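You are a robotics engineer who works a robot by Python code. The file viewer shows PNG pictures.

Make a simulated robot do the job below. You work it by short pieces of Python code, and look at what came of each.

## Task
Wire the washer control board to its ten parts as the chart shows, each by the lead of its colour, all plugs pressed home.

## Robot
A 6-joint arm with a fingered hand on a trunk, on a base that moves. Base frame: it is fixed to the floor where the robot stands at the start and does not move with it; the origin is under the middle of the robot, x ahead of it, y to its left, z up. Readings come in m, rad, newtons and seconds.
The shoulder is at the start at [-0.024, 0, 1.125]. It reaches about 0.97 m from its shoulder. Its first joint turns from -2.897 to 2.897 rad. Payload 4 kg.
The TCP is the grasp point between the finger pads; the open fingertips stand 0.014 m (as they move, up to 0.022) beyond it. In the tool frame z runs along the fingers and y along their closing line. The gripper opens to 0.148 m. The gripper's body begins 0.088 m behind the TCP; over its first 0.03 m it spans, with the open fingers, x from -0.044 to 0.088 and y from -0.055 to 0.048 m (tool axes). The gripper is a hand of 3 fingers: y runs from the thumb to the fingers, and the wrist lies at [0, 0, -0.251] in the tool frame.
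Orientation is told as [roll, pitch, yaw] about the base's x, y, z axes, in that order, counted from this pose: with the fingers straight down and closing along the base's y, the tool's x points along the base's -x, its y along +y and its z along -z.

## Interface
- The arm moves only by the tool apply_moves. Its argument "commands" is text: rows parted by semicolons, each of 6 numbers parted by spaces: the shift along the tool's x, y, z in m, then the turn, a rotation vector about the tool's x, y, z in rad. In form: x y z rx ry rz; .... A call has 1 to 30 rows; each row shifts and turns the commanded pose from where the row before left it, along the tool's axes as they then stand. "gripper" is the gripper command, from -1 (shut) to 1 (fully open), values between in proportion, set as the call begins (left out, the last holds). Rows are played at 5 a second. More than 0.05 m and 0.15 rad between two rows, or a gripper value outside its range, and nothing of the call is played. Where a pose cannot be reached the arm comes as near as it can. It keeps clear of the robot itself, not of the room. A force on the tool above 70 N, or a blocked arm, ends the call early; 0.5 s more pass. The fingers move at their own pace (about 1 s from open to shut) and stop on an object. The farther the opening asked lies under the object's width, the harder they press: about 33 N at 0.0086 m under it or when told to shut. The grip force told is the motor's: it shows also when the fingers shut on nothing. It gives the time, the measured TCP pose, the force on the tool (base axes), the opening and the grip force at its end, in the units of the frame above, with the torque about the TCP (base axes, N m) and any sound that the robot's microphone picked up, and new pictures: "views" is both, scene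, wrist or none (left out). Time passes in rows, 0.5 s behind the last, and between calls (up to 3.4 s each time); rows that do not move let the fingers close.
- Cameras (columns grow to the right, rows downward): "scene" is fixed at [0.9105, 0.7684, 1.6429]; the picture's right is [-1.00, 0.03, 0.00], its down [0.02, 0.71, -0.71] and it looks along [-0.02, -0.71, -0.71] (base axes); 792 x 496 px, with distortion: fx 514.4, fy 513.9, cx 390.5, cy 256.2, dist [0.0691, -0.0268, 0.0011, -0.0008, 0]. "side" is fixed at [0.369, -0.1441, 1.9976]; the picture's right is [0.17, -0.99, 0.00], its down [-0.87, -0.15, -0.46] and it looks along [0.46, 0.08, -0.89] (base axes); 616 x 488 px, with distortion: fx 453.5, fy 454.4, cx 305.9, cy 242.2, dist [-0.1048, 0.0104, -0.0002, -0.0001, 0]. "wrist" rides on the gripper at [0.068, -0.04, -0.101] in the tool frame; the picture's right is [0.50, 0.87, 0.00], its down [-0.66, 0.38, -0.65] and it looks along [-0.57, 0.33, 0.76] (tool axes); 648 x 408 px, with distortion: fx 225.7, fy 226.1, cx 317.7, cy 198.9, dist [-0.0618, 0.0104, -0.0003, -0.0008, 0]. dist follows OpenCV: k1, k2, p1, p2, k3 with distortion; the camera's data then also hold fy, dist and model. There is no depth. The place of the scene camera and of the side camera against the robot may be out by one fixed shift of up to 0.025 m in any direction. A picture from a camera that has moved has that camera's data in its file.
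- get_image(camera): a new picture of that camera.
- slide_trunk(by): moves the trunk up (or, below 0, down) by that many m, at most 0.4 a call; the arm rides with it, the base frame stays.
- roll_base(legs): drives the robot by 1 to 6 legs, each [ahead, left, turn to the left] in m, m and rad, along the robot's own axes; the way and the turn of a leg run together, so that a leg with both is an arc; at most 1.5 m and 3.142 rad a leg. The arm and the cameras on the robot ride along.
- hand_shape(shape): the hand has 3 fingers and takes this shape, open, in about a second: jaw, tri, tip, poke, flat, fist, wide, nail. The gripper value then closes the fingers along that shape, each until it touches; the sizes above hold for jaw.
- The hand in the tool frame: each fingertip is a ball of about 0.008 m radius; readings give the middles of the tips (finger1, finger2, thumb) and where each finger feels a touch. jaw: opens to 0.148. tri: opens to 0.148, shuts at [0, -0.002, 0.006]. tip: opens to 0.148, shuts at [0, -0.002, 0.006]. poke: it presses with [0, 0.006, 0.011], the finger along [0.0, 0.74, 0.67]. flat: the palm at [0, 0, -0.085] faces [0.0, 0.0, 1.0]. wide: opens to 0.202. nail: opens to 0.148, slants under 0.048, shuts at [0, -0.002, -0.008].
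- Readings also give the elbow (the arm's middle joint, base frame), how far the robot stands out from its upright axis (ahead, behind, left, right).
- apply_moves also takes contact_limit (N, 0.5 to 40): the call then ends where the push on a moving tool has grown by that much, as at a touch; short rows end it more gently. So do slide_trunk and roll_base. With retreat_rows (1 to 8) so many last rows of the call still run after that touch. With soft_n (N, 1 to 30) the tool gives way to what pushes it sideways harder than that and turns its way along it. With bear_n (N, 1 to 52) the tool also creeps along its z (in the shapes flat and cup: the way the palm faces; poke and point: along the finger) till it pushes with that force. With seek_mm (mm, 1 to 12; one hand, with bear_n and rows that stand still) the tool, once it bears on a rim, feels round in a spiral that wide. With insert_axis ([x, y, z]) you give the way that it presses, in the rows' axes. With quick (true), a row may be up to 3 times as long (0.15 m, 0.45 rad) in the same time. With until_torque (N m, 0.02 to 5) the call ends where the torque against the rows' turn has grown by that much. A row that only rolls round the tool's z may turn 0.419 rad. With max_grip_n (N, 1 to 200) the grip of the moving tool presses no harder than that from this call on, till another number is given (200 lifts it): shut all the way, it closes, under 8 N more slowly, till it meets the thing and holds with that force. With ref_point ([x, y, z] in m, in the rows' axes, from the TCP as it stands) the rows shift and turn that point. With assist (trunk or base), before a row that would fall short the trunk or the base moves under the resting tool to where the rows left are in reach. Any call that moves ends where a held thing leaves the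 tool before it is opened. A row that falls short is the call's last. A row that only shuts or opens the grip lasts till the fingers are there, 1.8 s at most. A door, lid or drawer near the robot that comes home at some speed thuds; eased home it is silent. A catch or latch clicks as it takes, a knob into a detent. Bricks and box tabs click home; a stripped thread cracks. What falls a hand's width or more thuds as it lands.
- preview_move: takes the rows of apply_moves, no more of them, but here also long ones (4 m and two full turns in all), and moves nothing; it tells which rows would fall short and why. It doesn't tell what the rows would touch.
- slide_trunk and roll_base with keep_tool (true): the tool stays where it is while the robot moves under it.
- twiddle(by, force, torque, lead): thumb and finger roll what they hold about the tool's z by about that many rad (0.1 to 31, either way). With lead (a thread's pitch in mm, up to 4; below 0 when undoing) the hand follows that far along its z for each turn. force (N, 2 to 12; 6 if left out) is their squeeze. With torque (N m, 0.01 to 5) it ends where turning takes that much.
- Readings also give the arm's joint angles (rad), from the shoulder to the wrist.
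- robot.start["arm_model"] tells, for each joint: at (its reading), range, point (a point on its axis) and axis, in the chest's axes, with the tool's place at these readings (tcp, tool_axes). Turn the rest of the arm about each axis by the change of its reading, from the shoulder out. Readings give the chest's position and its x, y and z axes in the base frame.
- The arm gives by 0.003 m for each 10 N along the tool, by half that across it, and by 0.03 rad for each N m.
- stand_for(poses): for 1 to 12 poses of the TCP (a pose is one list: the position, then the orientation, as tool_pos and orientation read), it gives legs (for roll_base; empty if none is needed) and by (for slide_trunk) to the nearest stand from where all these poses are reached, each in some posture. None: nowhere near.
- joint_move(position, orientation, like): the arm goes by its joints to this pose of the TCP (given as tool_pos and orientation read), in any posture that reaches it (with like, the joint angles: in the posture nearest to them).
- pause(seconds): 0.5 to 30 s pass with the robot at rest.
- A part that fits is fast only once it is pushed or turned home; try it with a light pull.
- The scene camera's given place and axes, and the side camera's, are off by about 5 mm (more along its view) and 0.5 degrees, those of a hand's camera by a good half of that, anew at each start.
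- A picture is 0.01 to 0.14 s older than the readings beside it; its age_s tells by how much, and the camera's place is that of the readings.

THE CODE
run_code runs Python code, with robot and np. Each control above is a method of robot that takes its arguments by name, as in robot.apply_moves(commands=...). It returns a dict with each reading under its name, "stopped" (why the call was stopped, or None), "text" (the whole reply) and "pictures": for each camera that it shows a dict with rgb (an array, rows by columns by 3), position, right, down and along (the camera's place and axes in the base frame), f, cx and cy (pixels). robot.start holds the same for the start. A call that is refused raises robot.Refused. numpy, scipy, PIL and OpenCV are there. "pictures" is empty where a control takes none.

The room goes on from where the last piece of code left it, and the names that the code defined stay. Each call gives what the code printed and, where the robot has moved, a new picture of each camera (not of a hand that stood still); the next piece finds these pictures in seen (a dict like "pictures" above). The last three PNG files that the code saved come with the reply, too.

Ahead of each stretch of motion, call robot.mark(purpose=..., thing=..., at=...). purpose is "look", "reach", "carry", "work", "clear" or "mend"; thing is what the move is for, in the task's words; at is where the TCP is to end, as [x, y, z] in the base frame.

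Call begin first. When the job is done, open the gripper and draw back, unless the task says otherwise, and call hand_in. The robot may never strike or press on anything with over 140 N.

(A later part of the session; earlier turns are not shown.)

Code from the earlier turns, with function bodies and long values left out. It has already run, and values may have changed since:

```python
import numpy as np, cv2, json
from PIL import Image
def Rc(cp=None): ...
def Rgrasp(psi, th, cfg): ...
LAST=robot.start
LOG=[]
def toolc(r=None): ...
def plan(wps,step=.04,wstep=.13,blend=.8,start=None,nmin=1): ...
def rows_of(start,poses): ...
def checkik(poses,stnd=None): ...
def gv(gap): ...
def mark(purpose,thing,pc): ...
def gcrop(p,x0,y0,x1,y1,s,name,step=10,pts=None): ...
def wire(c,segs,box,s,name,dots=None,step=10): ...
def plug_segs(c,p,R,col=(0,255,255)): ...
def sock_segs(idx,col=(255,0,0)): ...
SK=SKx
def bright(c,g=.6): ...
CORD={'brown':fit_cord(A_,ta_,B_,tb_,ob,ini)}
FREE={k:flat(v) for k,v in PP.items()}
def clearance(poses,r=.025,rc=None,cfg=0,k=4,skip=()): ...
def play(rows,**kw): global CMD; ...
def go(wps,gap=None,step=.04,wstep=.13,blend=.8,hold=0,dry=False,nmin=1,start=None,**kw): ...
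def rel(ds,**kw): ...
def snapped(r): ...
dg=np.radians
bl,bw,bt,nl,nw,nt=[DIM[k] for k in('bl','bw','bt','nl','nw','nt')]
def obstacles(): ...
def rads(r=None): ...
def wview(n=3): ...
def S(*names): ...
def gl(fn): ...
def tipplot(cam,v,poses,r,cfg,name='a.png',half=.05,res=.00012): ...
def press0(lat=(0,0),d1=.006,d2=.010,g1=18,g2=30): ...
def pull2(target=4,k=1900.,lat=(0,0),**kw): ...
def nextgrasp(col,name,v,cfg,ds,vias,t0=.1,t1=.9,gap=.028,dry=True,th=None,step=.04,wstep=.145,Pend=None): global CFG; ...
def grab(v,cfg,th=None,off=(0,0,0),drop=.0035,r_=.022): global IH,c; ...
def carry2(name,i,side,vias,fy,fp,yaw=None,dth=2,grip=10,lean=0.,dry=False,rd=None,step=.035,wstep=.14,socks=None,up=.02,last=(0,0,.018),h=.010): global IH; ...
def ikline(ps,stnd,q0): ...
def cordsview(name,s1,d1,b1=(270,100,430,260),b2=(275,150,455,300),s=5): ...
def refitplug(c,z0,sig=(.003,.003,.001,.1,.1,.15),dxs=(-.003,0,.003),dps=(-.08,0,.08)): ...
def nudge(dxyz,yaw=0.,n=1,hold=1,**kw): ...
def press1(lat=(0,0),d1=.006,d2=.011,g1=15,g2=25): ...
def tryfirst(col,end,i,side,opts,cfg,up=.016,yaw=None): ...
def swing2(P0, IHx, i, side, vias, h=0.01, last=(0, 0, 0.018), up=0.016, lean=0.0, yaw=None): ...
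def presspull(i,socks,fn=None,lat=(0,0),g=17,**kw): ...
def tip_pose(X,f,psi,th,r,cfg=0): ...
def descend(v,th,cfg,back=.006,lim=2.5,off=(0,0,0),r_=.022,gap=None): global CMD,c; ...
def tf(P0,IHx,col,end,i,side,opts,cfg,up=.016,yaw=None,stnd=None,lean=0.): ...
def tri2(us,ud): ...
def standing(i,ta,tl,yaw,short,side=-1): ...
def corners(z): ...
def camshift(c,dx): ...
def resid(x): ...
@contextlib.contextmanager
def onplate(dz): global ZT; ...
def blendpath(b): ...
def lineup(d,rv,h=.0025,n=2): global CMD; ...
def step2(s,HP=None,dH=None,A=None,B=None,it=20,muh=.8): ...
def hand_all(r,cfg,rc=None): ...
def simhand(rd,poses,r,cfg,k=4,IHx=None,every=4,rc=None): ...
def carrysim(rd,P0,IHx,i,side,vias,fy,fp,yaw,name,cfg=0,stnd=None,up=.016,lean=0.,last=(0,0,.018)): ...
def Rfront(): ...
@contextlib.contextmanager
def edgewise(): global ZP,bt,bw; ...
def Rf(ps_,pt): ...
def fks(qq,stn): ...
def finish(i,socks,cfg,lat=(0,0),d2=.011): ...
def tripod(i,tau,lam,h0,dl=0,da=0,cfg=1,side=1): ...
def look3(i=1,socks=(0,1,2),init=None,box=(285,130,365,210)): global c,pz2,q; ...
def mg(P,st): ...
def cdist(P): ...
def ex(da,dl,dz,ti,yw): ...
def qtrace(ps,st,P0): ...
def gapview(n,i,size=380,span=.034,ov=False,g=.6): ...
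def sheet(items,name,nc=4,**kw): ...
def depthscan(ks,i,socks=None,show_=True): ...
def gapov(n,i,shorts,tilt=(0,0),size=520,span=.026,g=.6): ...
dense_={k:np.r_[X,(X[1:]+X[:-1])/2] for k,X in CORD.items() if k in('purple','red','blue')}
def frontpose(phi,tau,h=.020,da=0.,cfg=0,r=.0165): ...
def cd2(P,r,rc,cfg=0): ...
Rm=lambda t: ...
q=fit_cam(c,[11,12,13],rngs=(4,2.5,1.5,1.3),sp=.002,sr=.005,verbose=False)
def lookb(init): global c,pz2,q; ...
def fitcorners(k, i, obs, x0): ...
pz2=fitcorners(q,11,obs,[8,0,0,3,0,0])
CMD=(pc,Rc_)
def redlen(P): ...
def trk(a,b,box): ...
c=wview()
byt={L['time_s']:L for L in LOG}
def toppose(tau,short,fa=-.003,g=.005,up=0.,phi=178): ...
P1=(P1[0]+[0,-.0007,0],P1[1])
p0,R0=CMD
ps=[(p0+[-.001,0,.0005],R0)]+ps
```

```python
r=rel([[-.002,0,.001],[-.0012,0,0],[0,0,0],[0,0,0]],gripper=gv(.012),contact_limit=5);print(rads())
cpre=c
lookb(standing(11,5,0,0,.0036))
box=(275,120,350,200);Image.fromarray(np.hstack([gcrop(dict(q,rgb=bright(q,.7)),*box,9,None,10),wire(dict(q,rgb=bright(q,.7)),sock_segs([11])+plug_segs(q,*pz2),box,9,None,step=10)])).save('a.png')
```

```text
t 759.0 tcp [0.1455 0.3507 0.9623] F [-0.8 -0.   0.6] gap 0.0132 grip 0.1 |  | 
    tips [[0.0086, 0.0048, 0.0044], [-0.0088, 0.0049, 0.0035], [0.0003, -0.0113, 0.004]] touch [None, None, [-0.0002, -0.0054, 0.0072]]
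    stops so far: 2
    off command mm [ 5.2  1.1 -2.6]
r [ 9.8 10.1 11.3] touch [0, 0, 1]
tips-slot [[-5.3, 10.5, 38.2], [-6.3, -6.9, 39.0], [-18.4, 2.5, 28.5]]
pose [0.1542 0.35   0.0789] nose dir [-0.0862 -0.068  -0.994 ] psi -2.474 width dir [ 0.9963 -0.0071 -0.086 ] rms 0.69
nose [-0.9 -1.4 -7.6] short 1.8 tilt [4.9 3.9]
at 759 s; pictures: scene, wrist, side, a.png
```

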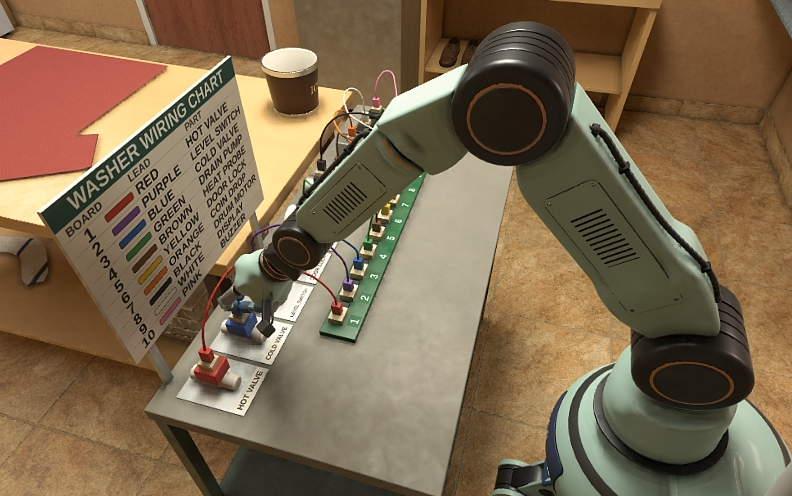

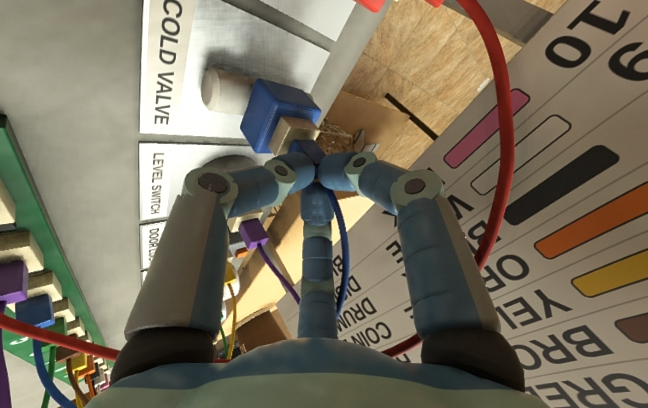

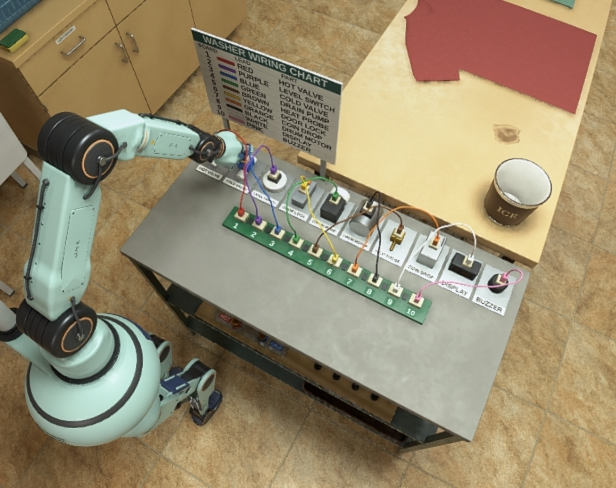

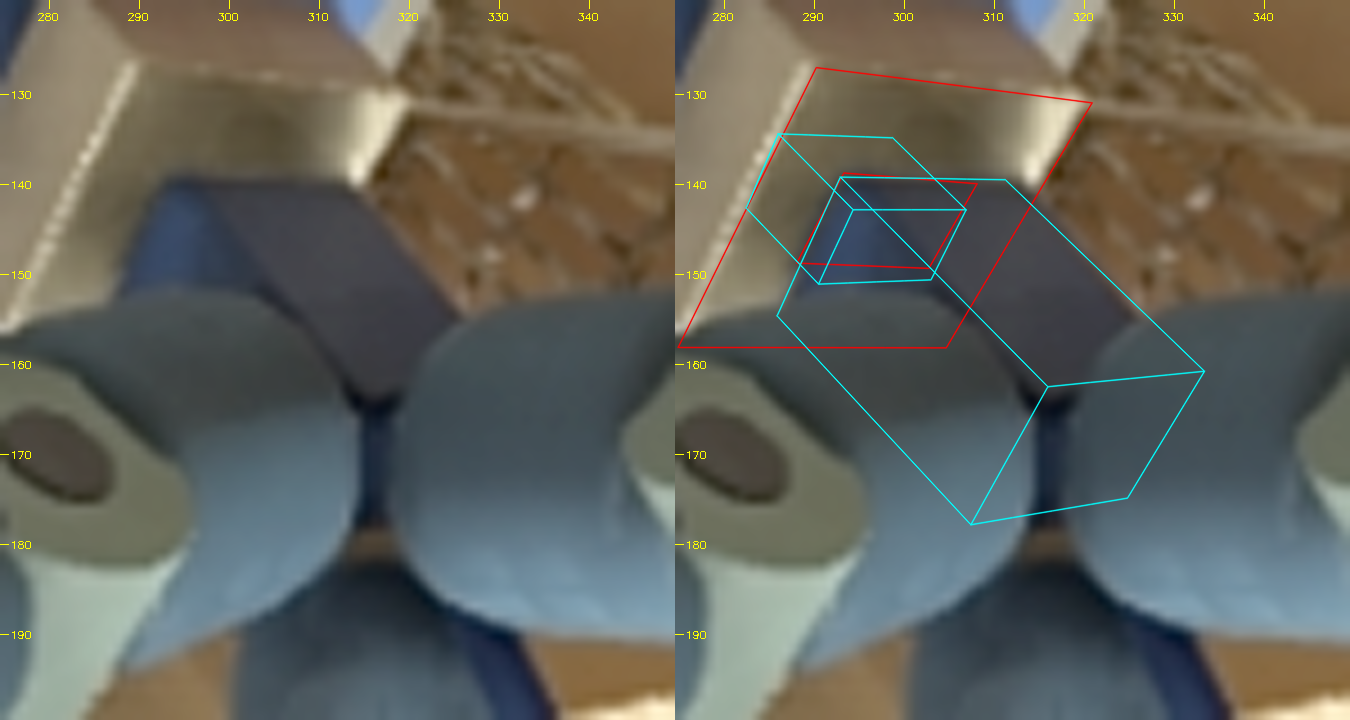

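```python
mark('work','blue plug: press it home in the cold valve by its top',toolc()[0]-[0,0,.008])
r=rel([[0,-.0003,-.003],[-.0005,0,-.0035],[0,0,0],[0,0,0]],contact_limit=16);print('snap',snapped(r),rads())
def ktips():
    p,R=toolc();print('kin tips-slot',np.round((np.array(LAST['fingertips'])@R.T+p-SK[11])*1e3,1).tolist())
    print('    touch-slot',[None if t is None else np.round((R@np.array(t)+p-SK[11])*1e3,1).tolist() for t in (LAST.get('touch') or [])])
ktips()
cprev=c;c=wview(4);box=(270,120,355,205);Image.fromarray(np.hstack([gcrop(dict(x,rgb=bright(x,.7)),*box,8,None,10) for x in(cprev,c)])).save('a.png')
```

```text
t 760.0 tcp [0.1436 0.3506 0.9574] F [-0.1 -0.6  0.4] gap 0.0106 grip 0.0 |  | 
    tips [[0.0117, 0.0072, 0.0058], [-0.0126, 0.0077, 0.0058], [-0.0003, -0.0138, 0.0061]] touch [[0.0059, 0.0061, 0.0095], [-0.0072, 0.0057, 0.009], None]
    stops so far: 2
    off command mm [ 3.7  1.4 -1. ]
snap False r [13.7 14.8 13.8] touch [1, 1, 0]
kin tips-slot [[-0.2, 12.0, 31.8], [-0.6, -12.3, 32.1], [-16.9, 0.5, 18.7]]
    touch-slot [[1.0, 6.2, 28.2], [-0.0, -6.9, 28.4], None]
at 760 s; pictures: scene, wrist, side, a.png
```

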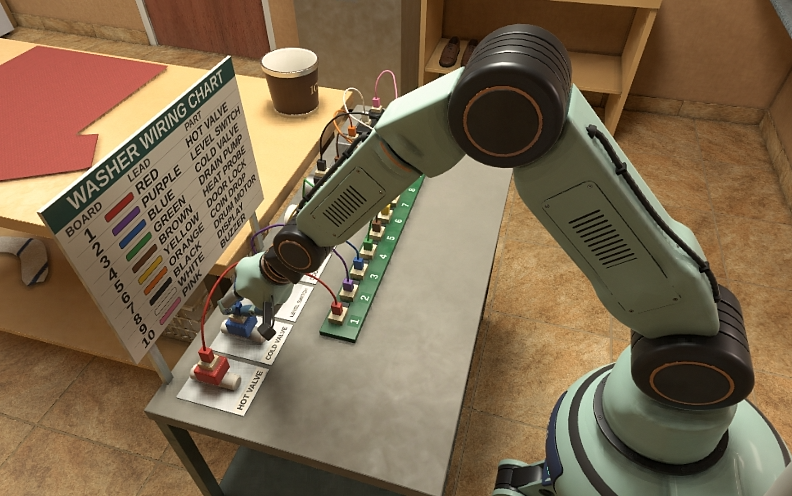

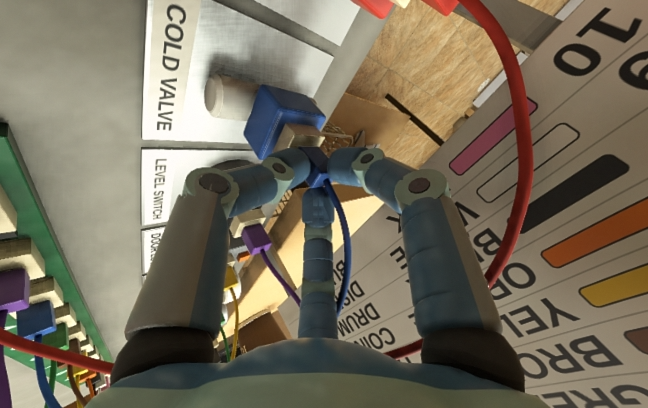

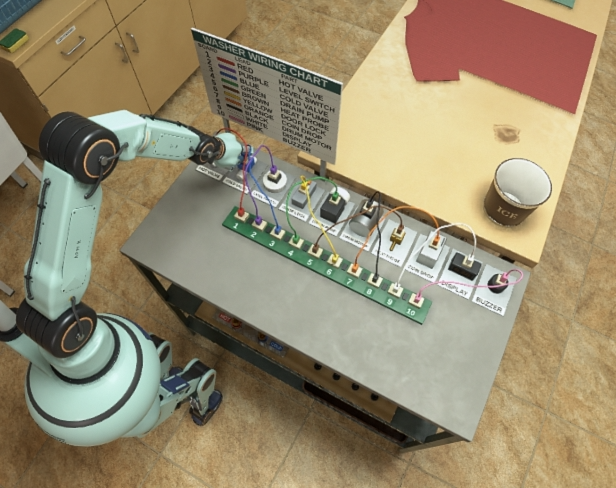

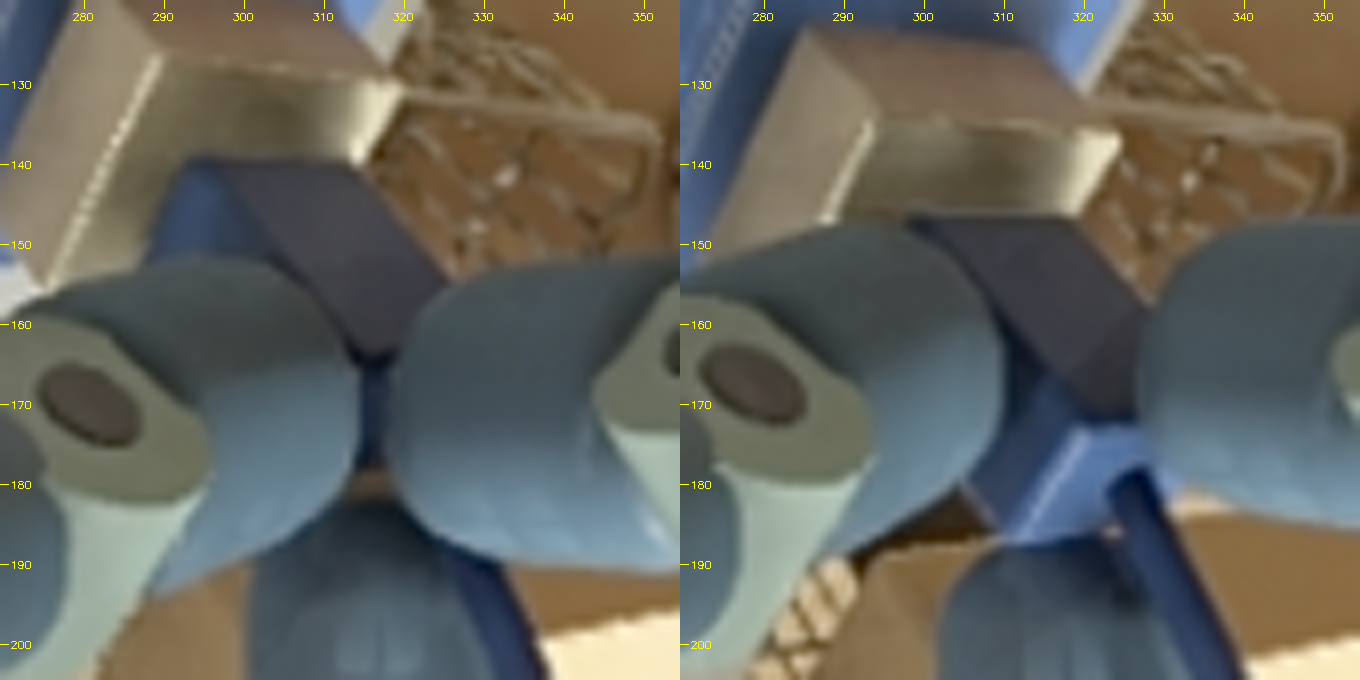

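```python
r=rel([[-.001,-.0003,.0025],[0,0,0],[0,0,0],[0,0,0]],gripper=gv(.005));print('snap',snapped(r),rads());ktips()
cprev=c;c=wview(4);Image.fromarray(np.hstack([gcrop(dict(x,rgb=bright(x,.7)),*box,8,None,10) for x in(cprev,c)])).save('a.png')
```

```text
t 761.1 tcp [0.1434 0.3504 0.9599] F [-0.2  0.2  1.8] gap 0.0097 grip 4.8 |  | 
    tips [[0.0102, 0.0065, 0.0052], [-0.0088, 0.0047, 0.005], [0.0003, -0.0088, 0.0041]] touch [[0.0066, 0.005, 0.0122], [-0.0056, 0.003, 0.0113], [-0.0009, -0.004, 0.009]]
    stops so far: 2
    off command mm [ 4.6  1.4 -1. ]
snap False r [12.1 10.   8.8] touch [1, 1, 1]
kin tips-slot [[-1.3, 10.3, 34.4], [-3.4, -8.6, 33.4], [-14.3, 0.8, 25.8]]
    touch-slot [[1.7, 6.6, 27.9], [-0.8, -5.5, 27.4], [-7.6, -0.6, 24.9]]
at 761 s; pictures: scene, wrist, side, a.png
```

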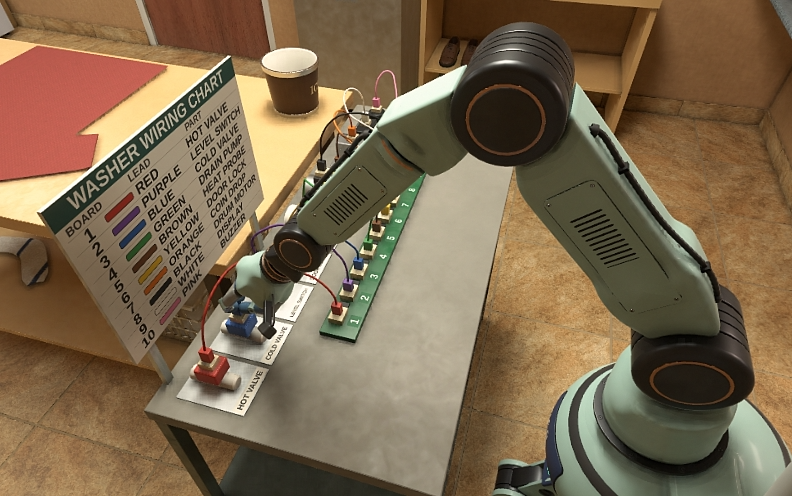

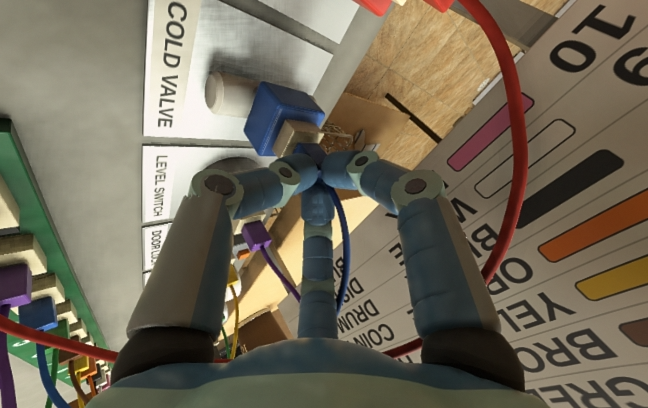

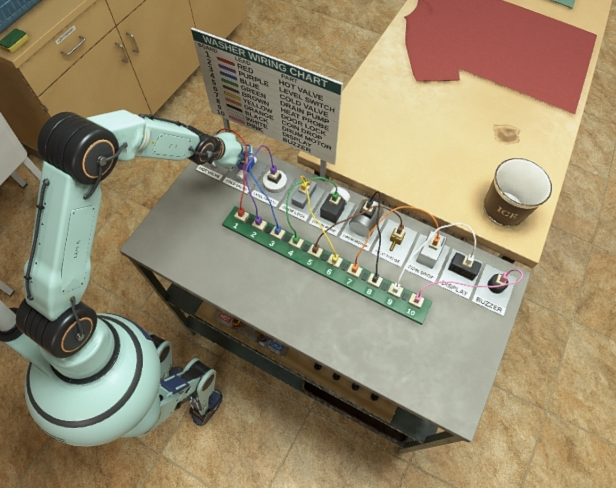

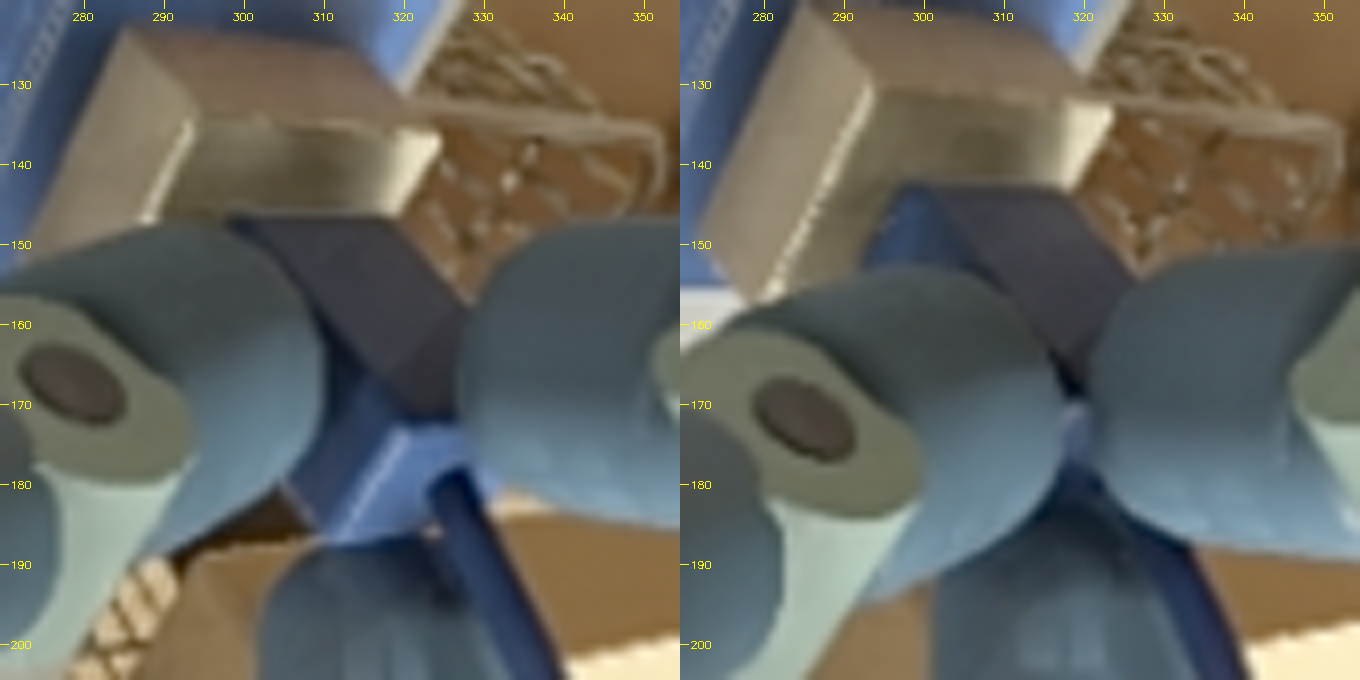

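```python
r=rel([[0,0,-.003],[-.0005,0,-.0035],[-.0005,0,-.003],[0,0,0],[0,0,0]],contact_limit=26);print('snap',snapped(r),rads());ktips()
cprev=c;c=wview(4);Image.fromarray(np.hstack([gcrop(dict(x,rgb=bright(x,.7)),*box,8,None,10) for x in(cprev,c)])).save('a.png')
```

```text
t 762.3 tcp [0.14   0.3502 0.9565] F [-0.4  1.  14.4] gap 0.0088 grip 5.4 |  | snap
    tips [[0.009, 0.0079, 0.0052], [-0.0089, 0.0084, 0.0046], [0.0005, -0.0071, 0.004]] touch [[0.0054, 0.009, 0.013], [-0.0072, 0.0072, 0.0125], [-0.0006, -0.0009, 0.0083]]
    heard: snap
    stops so far: 2
    off command mm [2.2 1.2 5.1]
snap True r [12.  12.2  7.1] touch [1, 1, 1]
kin tips-slot [[-3.7, 8.8, 31.9], [-4.2, -9.0, 32.7], [-16.4, 0.7, 23.5]]
    touch-slot [[2.0, 5.1, 26.5], [-0.2, -7.5, 25.8], [-8.9, -0.6, 24.0]]
at 762 s; pictures: scene, wrist, side, a.png
```

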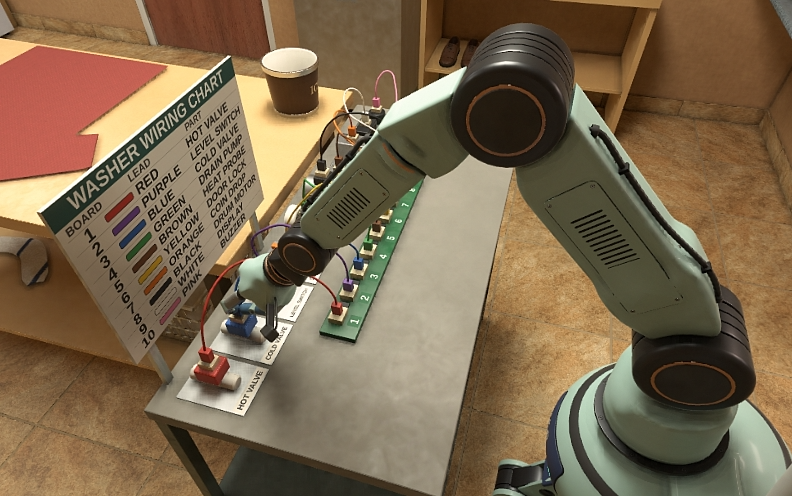

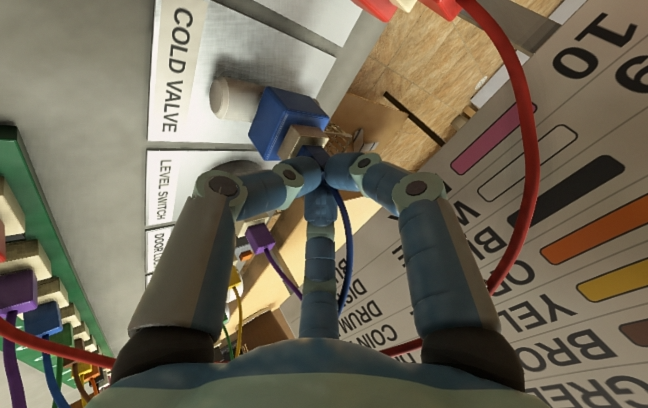

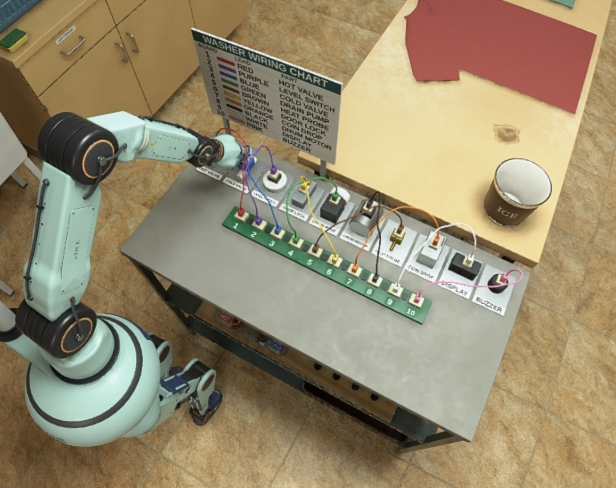

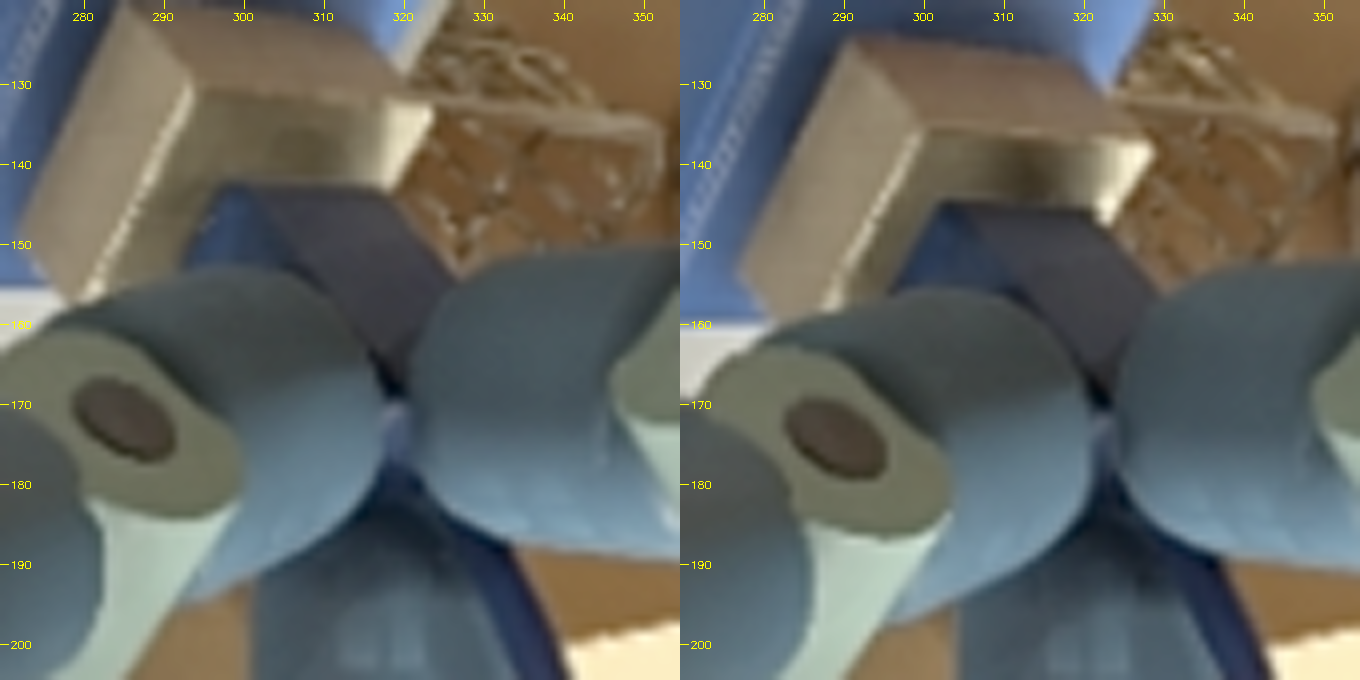

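```python
r=rel([[0,0,-.003],[0,0,0],[0,0,0]],contact_limit=14);print('snap',snapped(r),rads());ktips()
csnap=c;cprev=c;c=wview(4);cpush=c;Image.fromarray(np.hstack([gcrop(dict(x,rgb=bright(x,.7)),*box,8,None,10) for x in(cprev,c)])).save('a.png')
print('socket',trk(cprev,c,(290,124,330,141)),'plug',trk(cprev,c,(299,142,324,153)))
```

```text
t 763.5 tcp [0.1405 0.3503 0.9566] F [-2.3  1.  19.6] gap 0.0089 grip 5.5 | stopped in row 3: the held thing left the tool; the commanded pose is  | 
    tips [[0.0094, 0.0063, 0.0048], [-0.0096, 0.0063, 0.0055], [0.0005, -0.0071, 0.004]] touch [[0.0062, 0.0067, 0.0128], [-0.0079, 0.0049, 0.0117], [-0.0002, -0.0025, 0.0075]]
    stops so far: 2
    off command mm [0. 0. 0.]
snap False r [11.3 11.5  7.1] touch [1, 1, 1]
kin tips-slot [[-4.7, 9.5, 31.4], [-4.8, -9.5, 30.9], [-15.8, 0.9, 23.6]]
    touch-slot [[0.6, 6.1, 25.5], [-1.9, -7.9, 25.2], [-10.1, 0.0, 23.8]]
socket [-1.87 -1.03  0.97] plug [-2.13 -1.28  0.98]
at 764 s; pictures: scene, wrist, side, a.png
```

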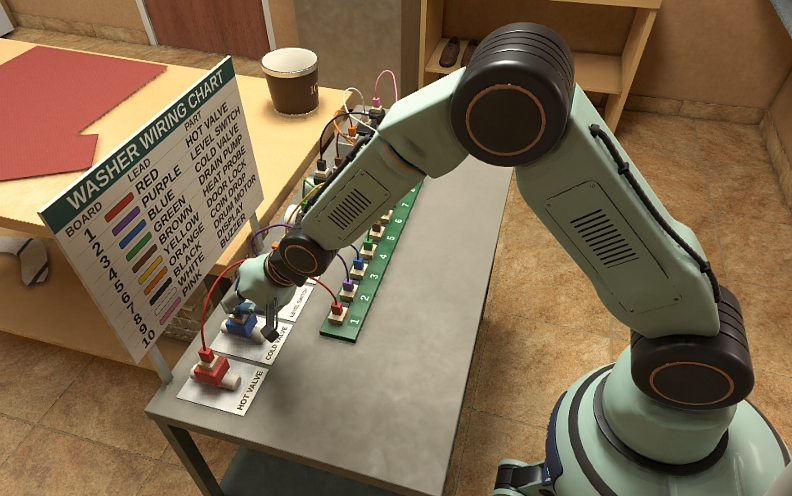

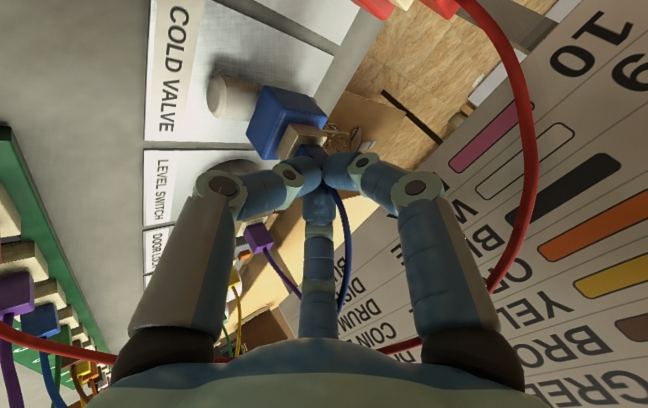

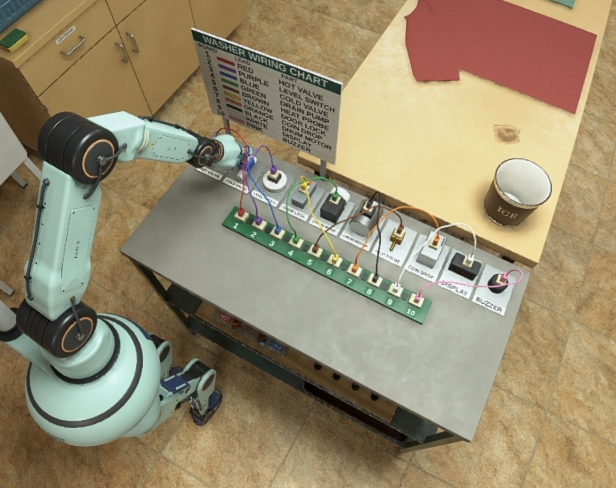

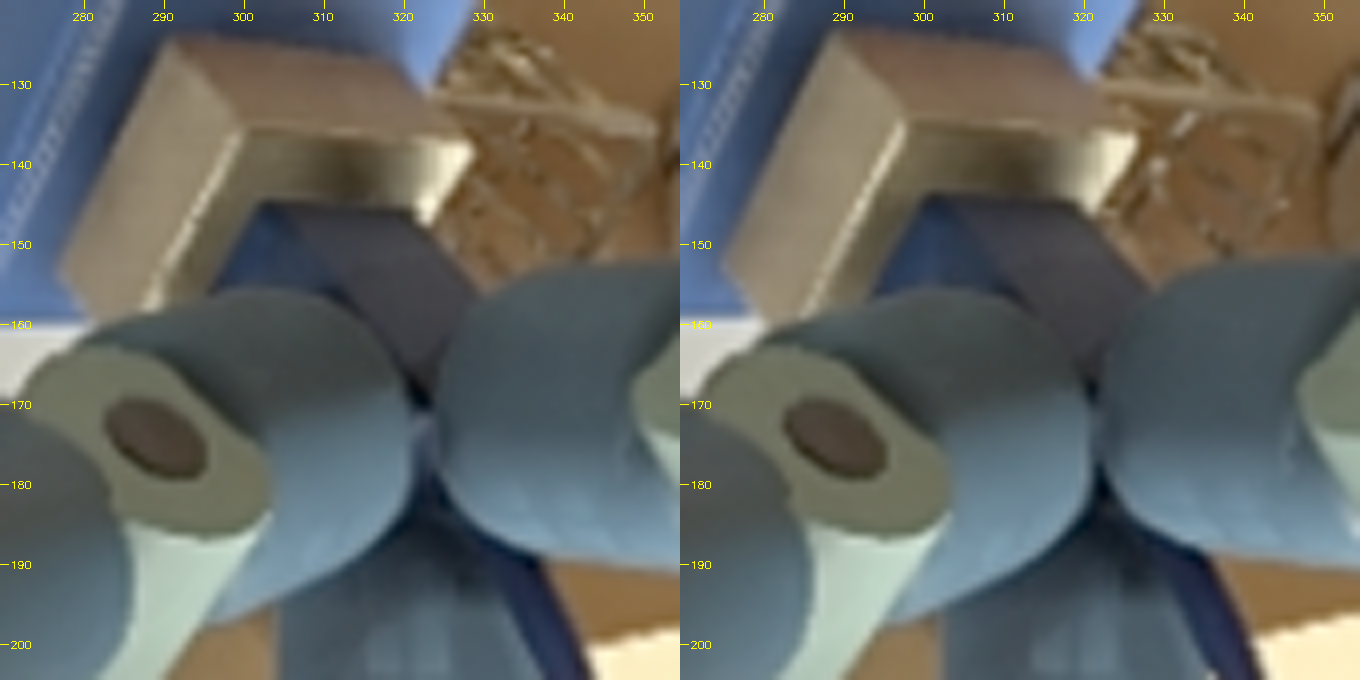

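```python
print(LAST['stopped']);print(LAST['text'][-400:])
def sidepose(tau,zf,fa=-.001,r=.0135,phi=178):
    R=Rgrasp(dg(phi),-dg(tau),0);return SK[11]+[fa,0,zf]-R@np.array([0,r/2,.006]),R
for tau in (30,33,36,38):
    P=sidepose(tau,.0205)
    print(tau,np.round(P[0],4),'redlen %.4f'%redlen(P),[np.round((P[0]+P[1]@np.array([0,-r_,.006])-SK[11])*1e3,1).tolist() for r_ in(.0175,.0105)],cd2(P,.0175,None))
print(toolc())
```

```text
stopped in row 3: the held thing left the tool; the commanded pose is now the measured one
ool's z of: [3.491, -3.316]
trunk travel left (down, up): [-0.275, 0.042]
robot x, y, heading: [0.5561, 0.4025, -0.331]
stands out: [0.641, 0.278, 0.362, 0.26]
chest position: [0.5051, 0.4192, 1.1299]
chest axes: [[0.938, -0.3205, -0.132], [0.3233, 0.9463, -0.0001], [0.1249, -0.0426, 0.9913]]
stops so far: 2
stopped in row 3: the held thing left the tool; the commanded pose is now the measured one
30 [0.1435 0.3503 0.9478] redlen 0.3628 [[-22.0, 0.7, 8.4], [-15.9, 0.5, 11.9]] {'blue': -8, 'purple': 38, 'red': -3, 'sock11': 3, 'part11': 9, 'plug11': 1, 'part10': 61, 'plug10': 56, 'chart': 61}
33 [0.1435 0.3503 0.9473] redlen 0.3583 [[-21.3, 0.7, 7.3], [-15.5, 0.5, 11.1]] {'blue': -5, 'purple': 39, 'red': -5, 'sock11': 2, 'part11': 8, 'plug11': 1, 'part10': 61, 'plug10': 56, 'chart': 61}
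36 [0.1434 0.3503 0.9468] redlen 0.3538 [[-20.6, 0.7, 6.2], [-14.9, 0.5, 10.4]] {'blue': -2, 'purple': 40, 'red': -8, 'sock11': 1, 'part11': 6, 'plug11': 1, 'part10': 61, 'plug10': 56, 'chart': 62}
38 [0.1434 0.3503 0.9465] redlen 0.3508 [[-20.1, 0.7, 5.6], [-14.6, 0.5, 9.9]] {'blue': 1, 'purple': 41, 'red': -10, 'sock11': 0, 'part11': 6, 'plug11': 1, 'part10': 61, 'plug10': 56, 'chart': 63}
(array([0.1405, 0.3503, 0.9566]), array([[ 0.0319,  0.7734,  0.6331],
       [ 0.9995, -0.0234, -0.0218],
       [-0.002 ,  0.6334, -0.7738]]))
at 764 s; pictures: none, as the robot has not moved
```

```python
P2=sidepose(32,.021,fa=-.001);P2=(P2[0]+[0,-.0003,0],P2[1])
mark('reach','blue plug at the cold valve, for the check pull',P2[0])
p0,R0=CMD
s0,ps=plan([P2],step=.005,wstep=.05,start=(p0+[.001,0,.002],R0),nmin=3)
ps=[(p0+[.001,0,.002],R0)]+ps
print(len(ps),checkik(ps))
r=play(rows_of(CMD,ps)+[np.zeros(6)],gripper=gv(.020));print(rads());ktips()
cpre=c
lookb(standing(11,0,0,0,.0015));chome=c
box=(275,125,360,210);Image.fromarray(np.hstack([gcrop(dict(q,rgb=bright(q,.7)),*box,8,None,10),wire(dict(q,rgb=bright(q,.7)),sock_segs([11])+plug_segs(q,*pz2),box,8,None,step=10)])).save('a.png')
```

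```text
5 margin 0.70 reach 0.518 jump 0.46
t 765.0 tcp [0.1422 0.3505 0.9458] F [-0.3 -0.  -0.2] gap 0.0214 grip 0.0 |  | 
    stops so far: 2
    off command mm [-1.2  0.5 -2.1]
r [18.4 18.7 18.1] touch []
kin tips-slot [[0.7, 16.0, 19.7], [-0.8, -16.3, 19.8], [-23.9, 0.8, 6.5]]
    touch-slot []
tips-slot [[0.9, 17.2, 19.1], [-0.5, -15.1, 19.2], [-23.6, 1.9, 5.9]]
pose [0.1534 0.3506 0.0785] nose dir [ 0.0391 -0.0109 -0.9992] psi -0.272 width dir [ 0.9992 -0.0011  0.0391] rms 0.53
nose [ 0.8  0.4 -8.1] short 1.2 tilt [-2.2  0.6]
at 765 s; pictures: scene, wrist, side, a.png
```

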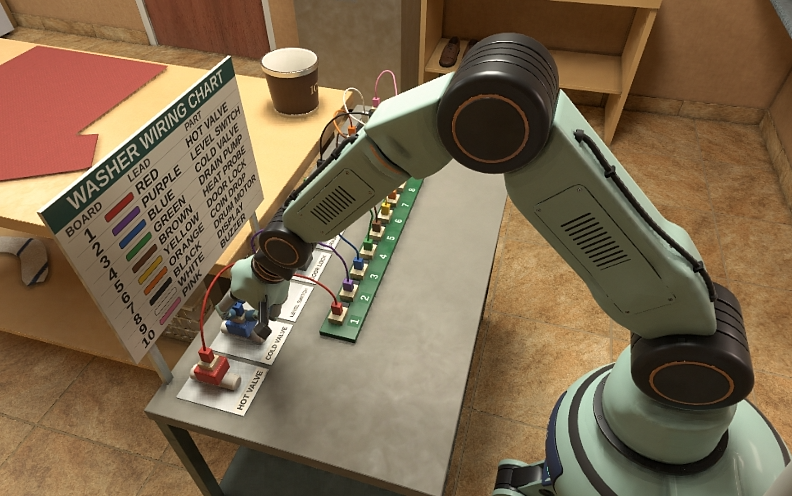

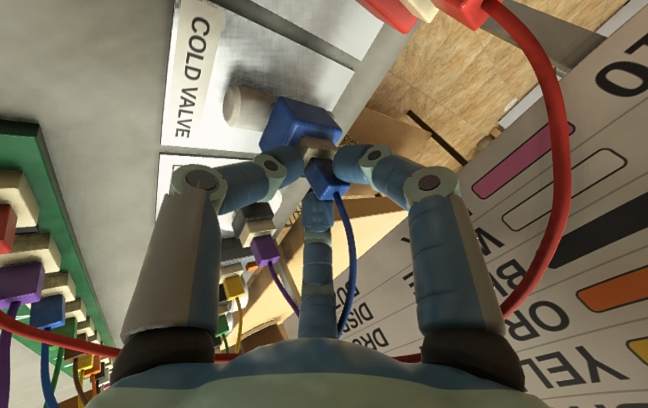

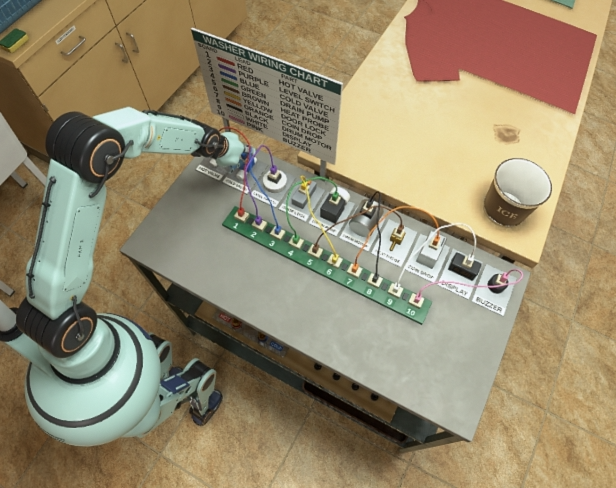

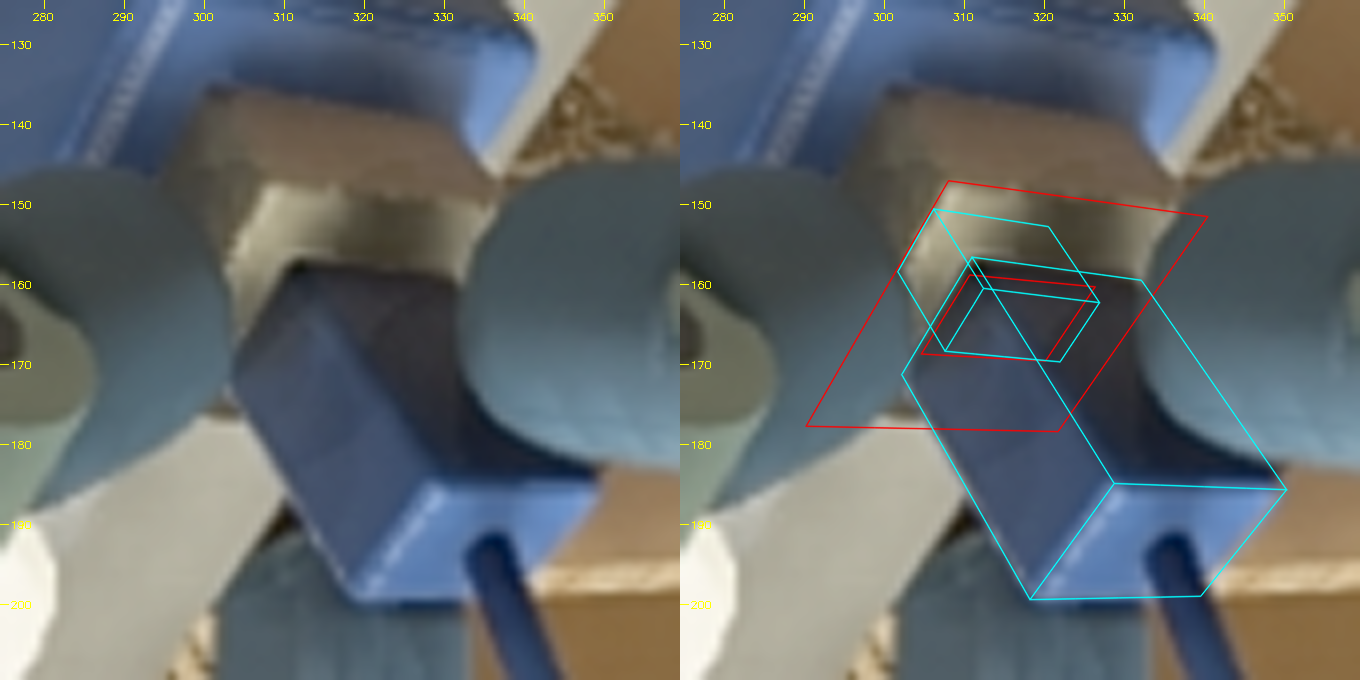

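```python
mark('work','blue plug at the cold valve: check with a light pull',toolc()[0]+[0,0,.001])
r=rel([[0,0,0]]*4,gripper=gv(.005),max_grip_n=17);print(rads());ktips()
c0=wview(4)
```

```text
t 766.5 tcp [0.1427 0.3504 0.9457] F [0.9 0.  0.7] gap 0.0097 grip 17.3 |  | 
    tips [[0.0123, 0.0049, 0.0064], [-0.0108, 0.0045, 0.0043], [0.0001, -0.0084, 0.0024]] touch [[0.0071, 0.0049, 0.006], [-0.0058, 0.0059, 0.0054], [-0.0006, -0.0027, 0.0067]]
    stops so far: 2
    off command mm [-0.8  0.4 -2.2]
r [13.2 11.7  8.4] touch [1, 1, 1]
kin tips-slot [[-2.8, 12.5, 17.3], [-5.0, -10.6, 19.0], [-16.6, 0.7, 13.8]]
    touch-slot [[-3.1, 7.3, 17.7], [-3.0, -5.6, 18.8], [-9.5, -0.2, 13.1]]
at 767 s; pictures: scene, wrist, side
```

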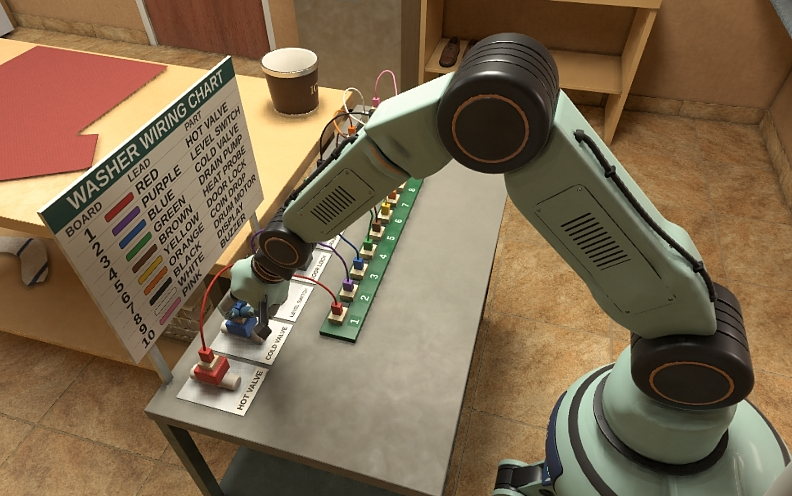

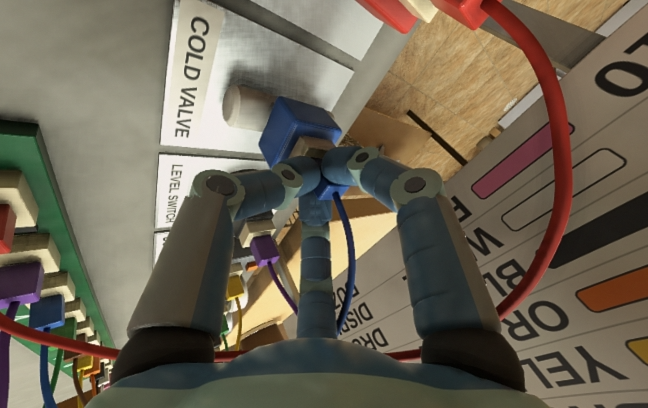

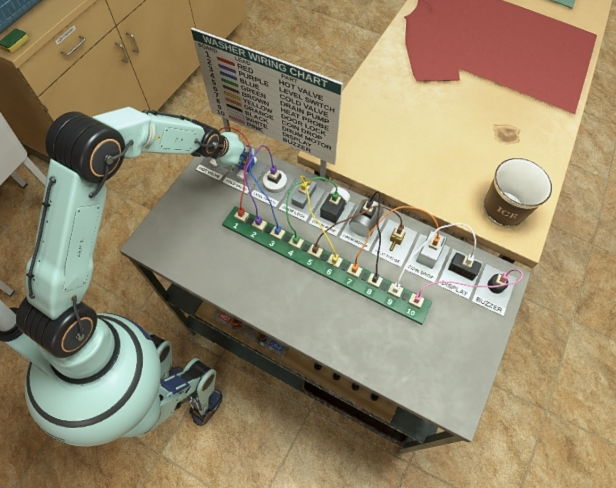

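```python
r=rel([[0,0,.002],[0,0,0],[0,0,0],[0,0,0]],contact_limit=5.5);print(rads())
c=wview(4)
try: print('socket',trk(c0,c,(280,112,318,152)),'plug top',trk(c0,c,(326,183,348,200)))
except Exception as e: print(e)
box=(275,125,360,210);Image.fromarray(np.hstack([gcrop(dict(x,rgb=bright(x,.7)),*box,8,None,10) for x in(c0,c)])).save('a.png')
```

```text
t 768.0 tcp [0.1437 0.3511 0.9466] F [ 0.5 -0.  -5. ] gap 0.0092 grip 16.9 | stopped in row 4: the force on the tool changed by as much as was aske | 
    tips [[0.0122, 0.0039, 0.0061], [-0.0123, 0.0041, 0.0064], [0.0001, -0.0084, 0.0024]] touch [[0.007, 0.0046, 0.0059], [-0.0055, 0.0044, 0.0054], [-0.0003, -0.0037, 0.0058]]
    stops so far: 2
    off command mm [0. 0. 0.]
r [12.8 13.   8.4] touch [1, 1, 1]
socket [-1.18 -0.86  0.97] plug top [-1.02 -0.5   0.97]
at 768 s; pictures: scene, wrist, side, a.png
```

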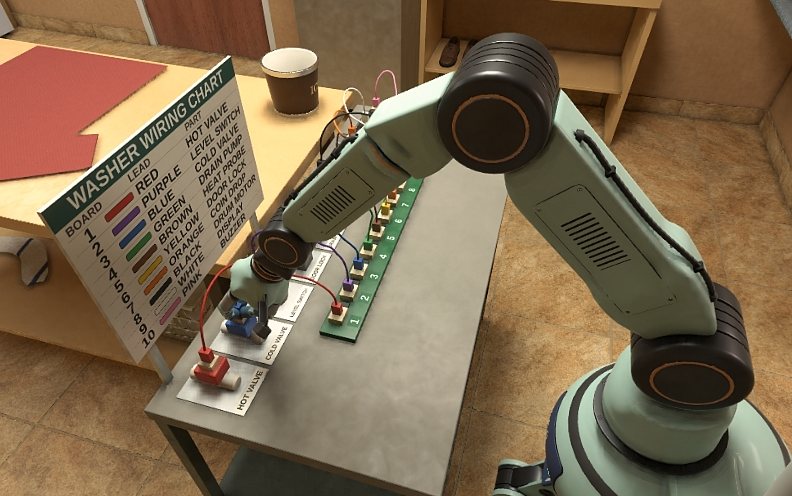

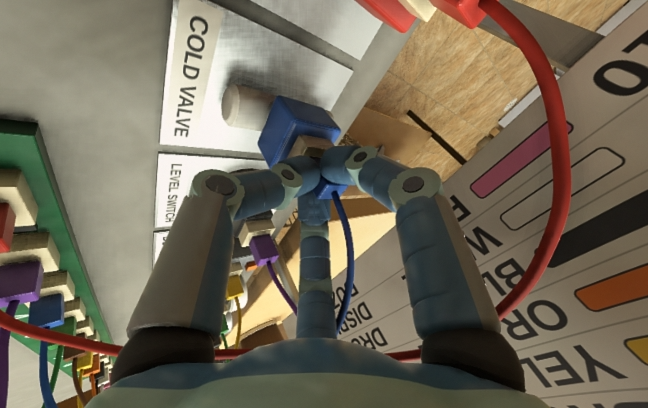

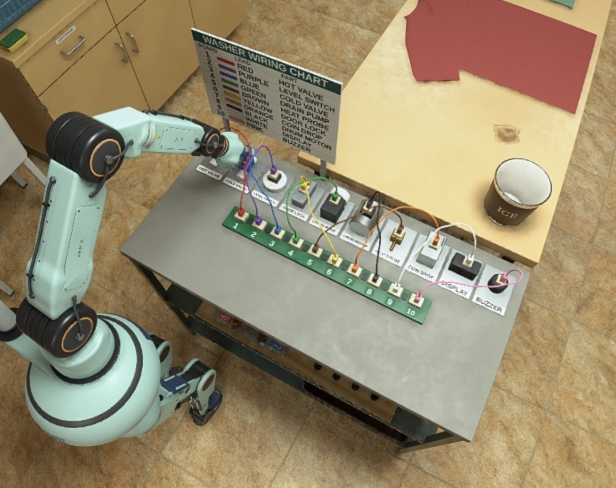

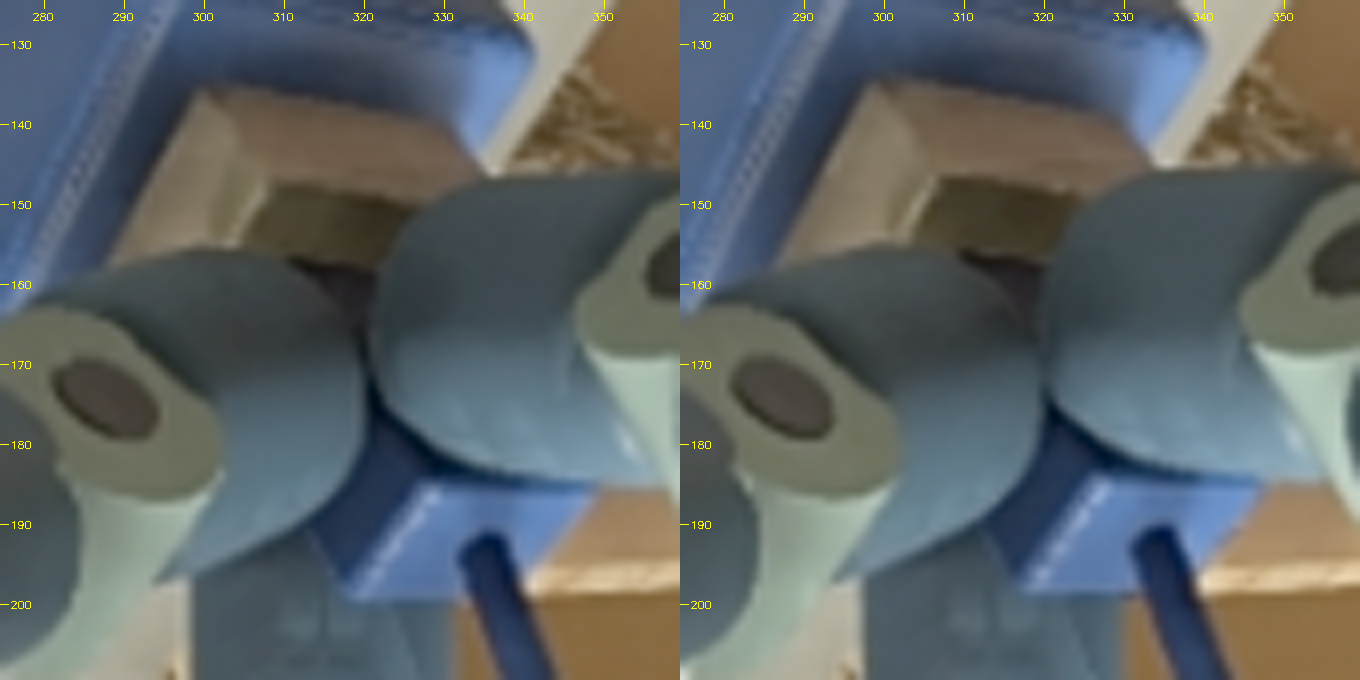

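```python
CMD=toolc()
p0,R0=CMD
Rx=Rgrasp(dg(172),-dg(36),0);Ry=Rgrasp(dg(166),-dg(36),0)
W=[(np.array([.137,.351,.950]),R0),(np.array([.113,.355,.954]),Rx),(np.array([.078,.38,.959]),Ry),(np.array([.066,.44,.980]),Ry)]
print(np.round(toolc(byt[734.0])[1],2),np.round(Ry,2))
ps=go(W,step=.022,wstep=.08,dry=True)
for P in ps: print(np.round(P[0],3),'%.3f'%redlen(P),cd2(P,.021,None),clearance([P],r=.021,k=2,skip=('cord red','cord blue')))
print(list(CORD),list(FREE),list(dense_))
```

```text
[[ 0.24  0.79  0.57]
 [ 0.97 -0.2  -0.14]
 [ 0.    0.59 -0.81]] [[ 0.24  0.78  0.57]
 [ 0.97 -0.2  -0.14]
 [ 0.    0.59 -0.81]]
Traceback (most recent call last):
  File "code57", line 14, in go
    ck=checkik(poses);print(len(rows),'rows',ck)
  File "code13", line 35, in checkik
    s,d=ikc(p,R,stnd);dm=max(dm,d)
        ~~~^^^^^^^^^^
  File "code9", line 24, in ikc
    return ik(C.T@(pc-o),C.T@Rm)
  File "code9", line 16, in ik
    M=(Rz(-q1)@Ry(q2+q4)).T@R@R00.T
               ~~^^^^^^^
TypeError: 'numpy.ndarray' object is not callable
at 768 s; pictures: none, as the robot has not moved
```

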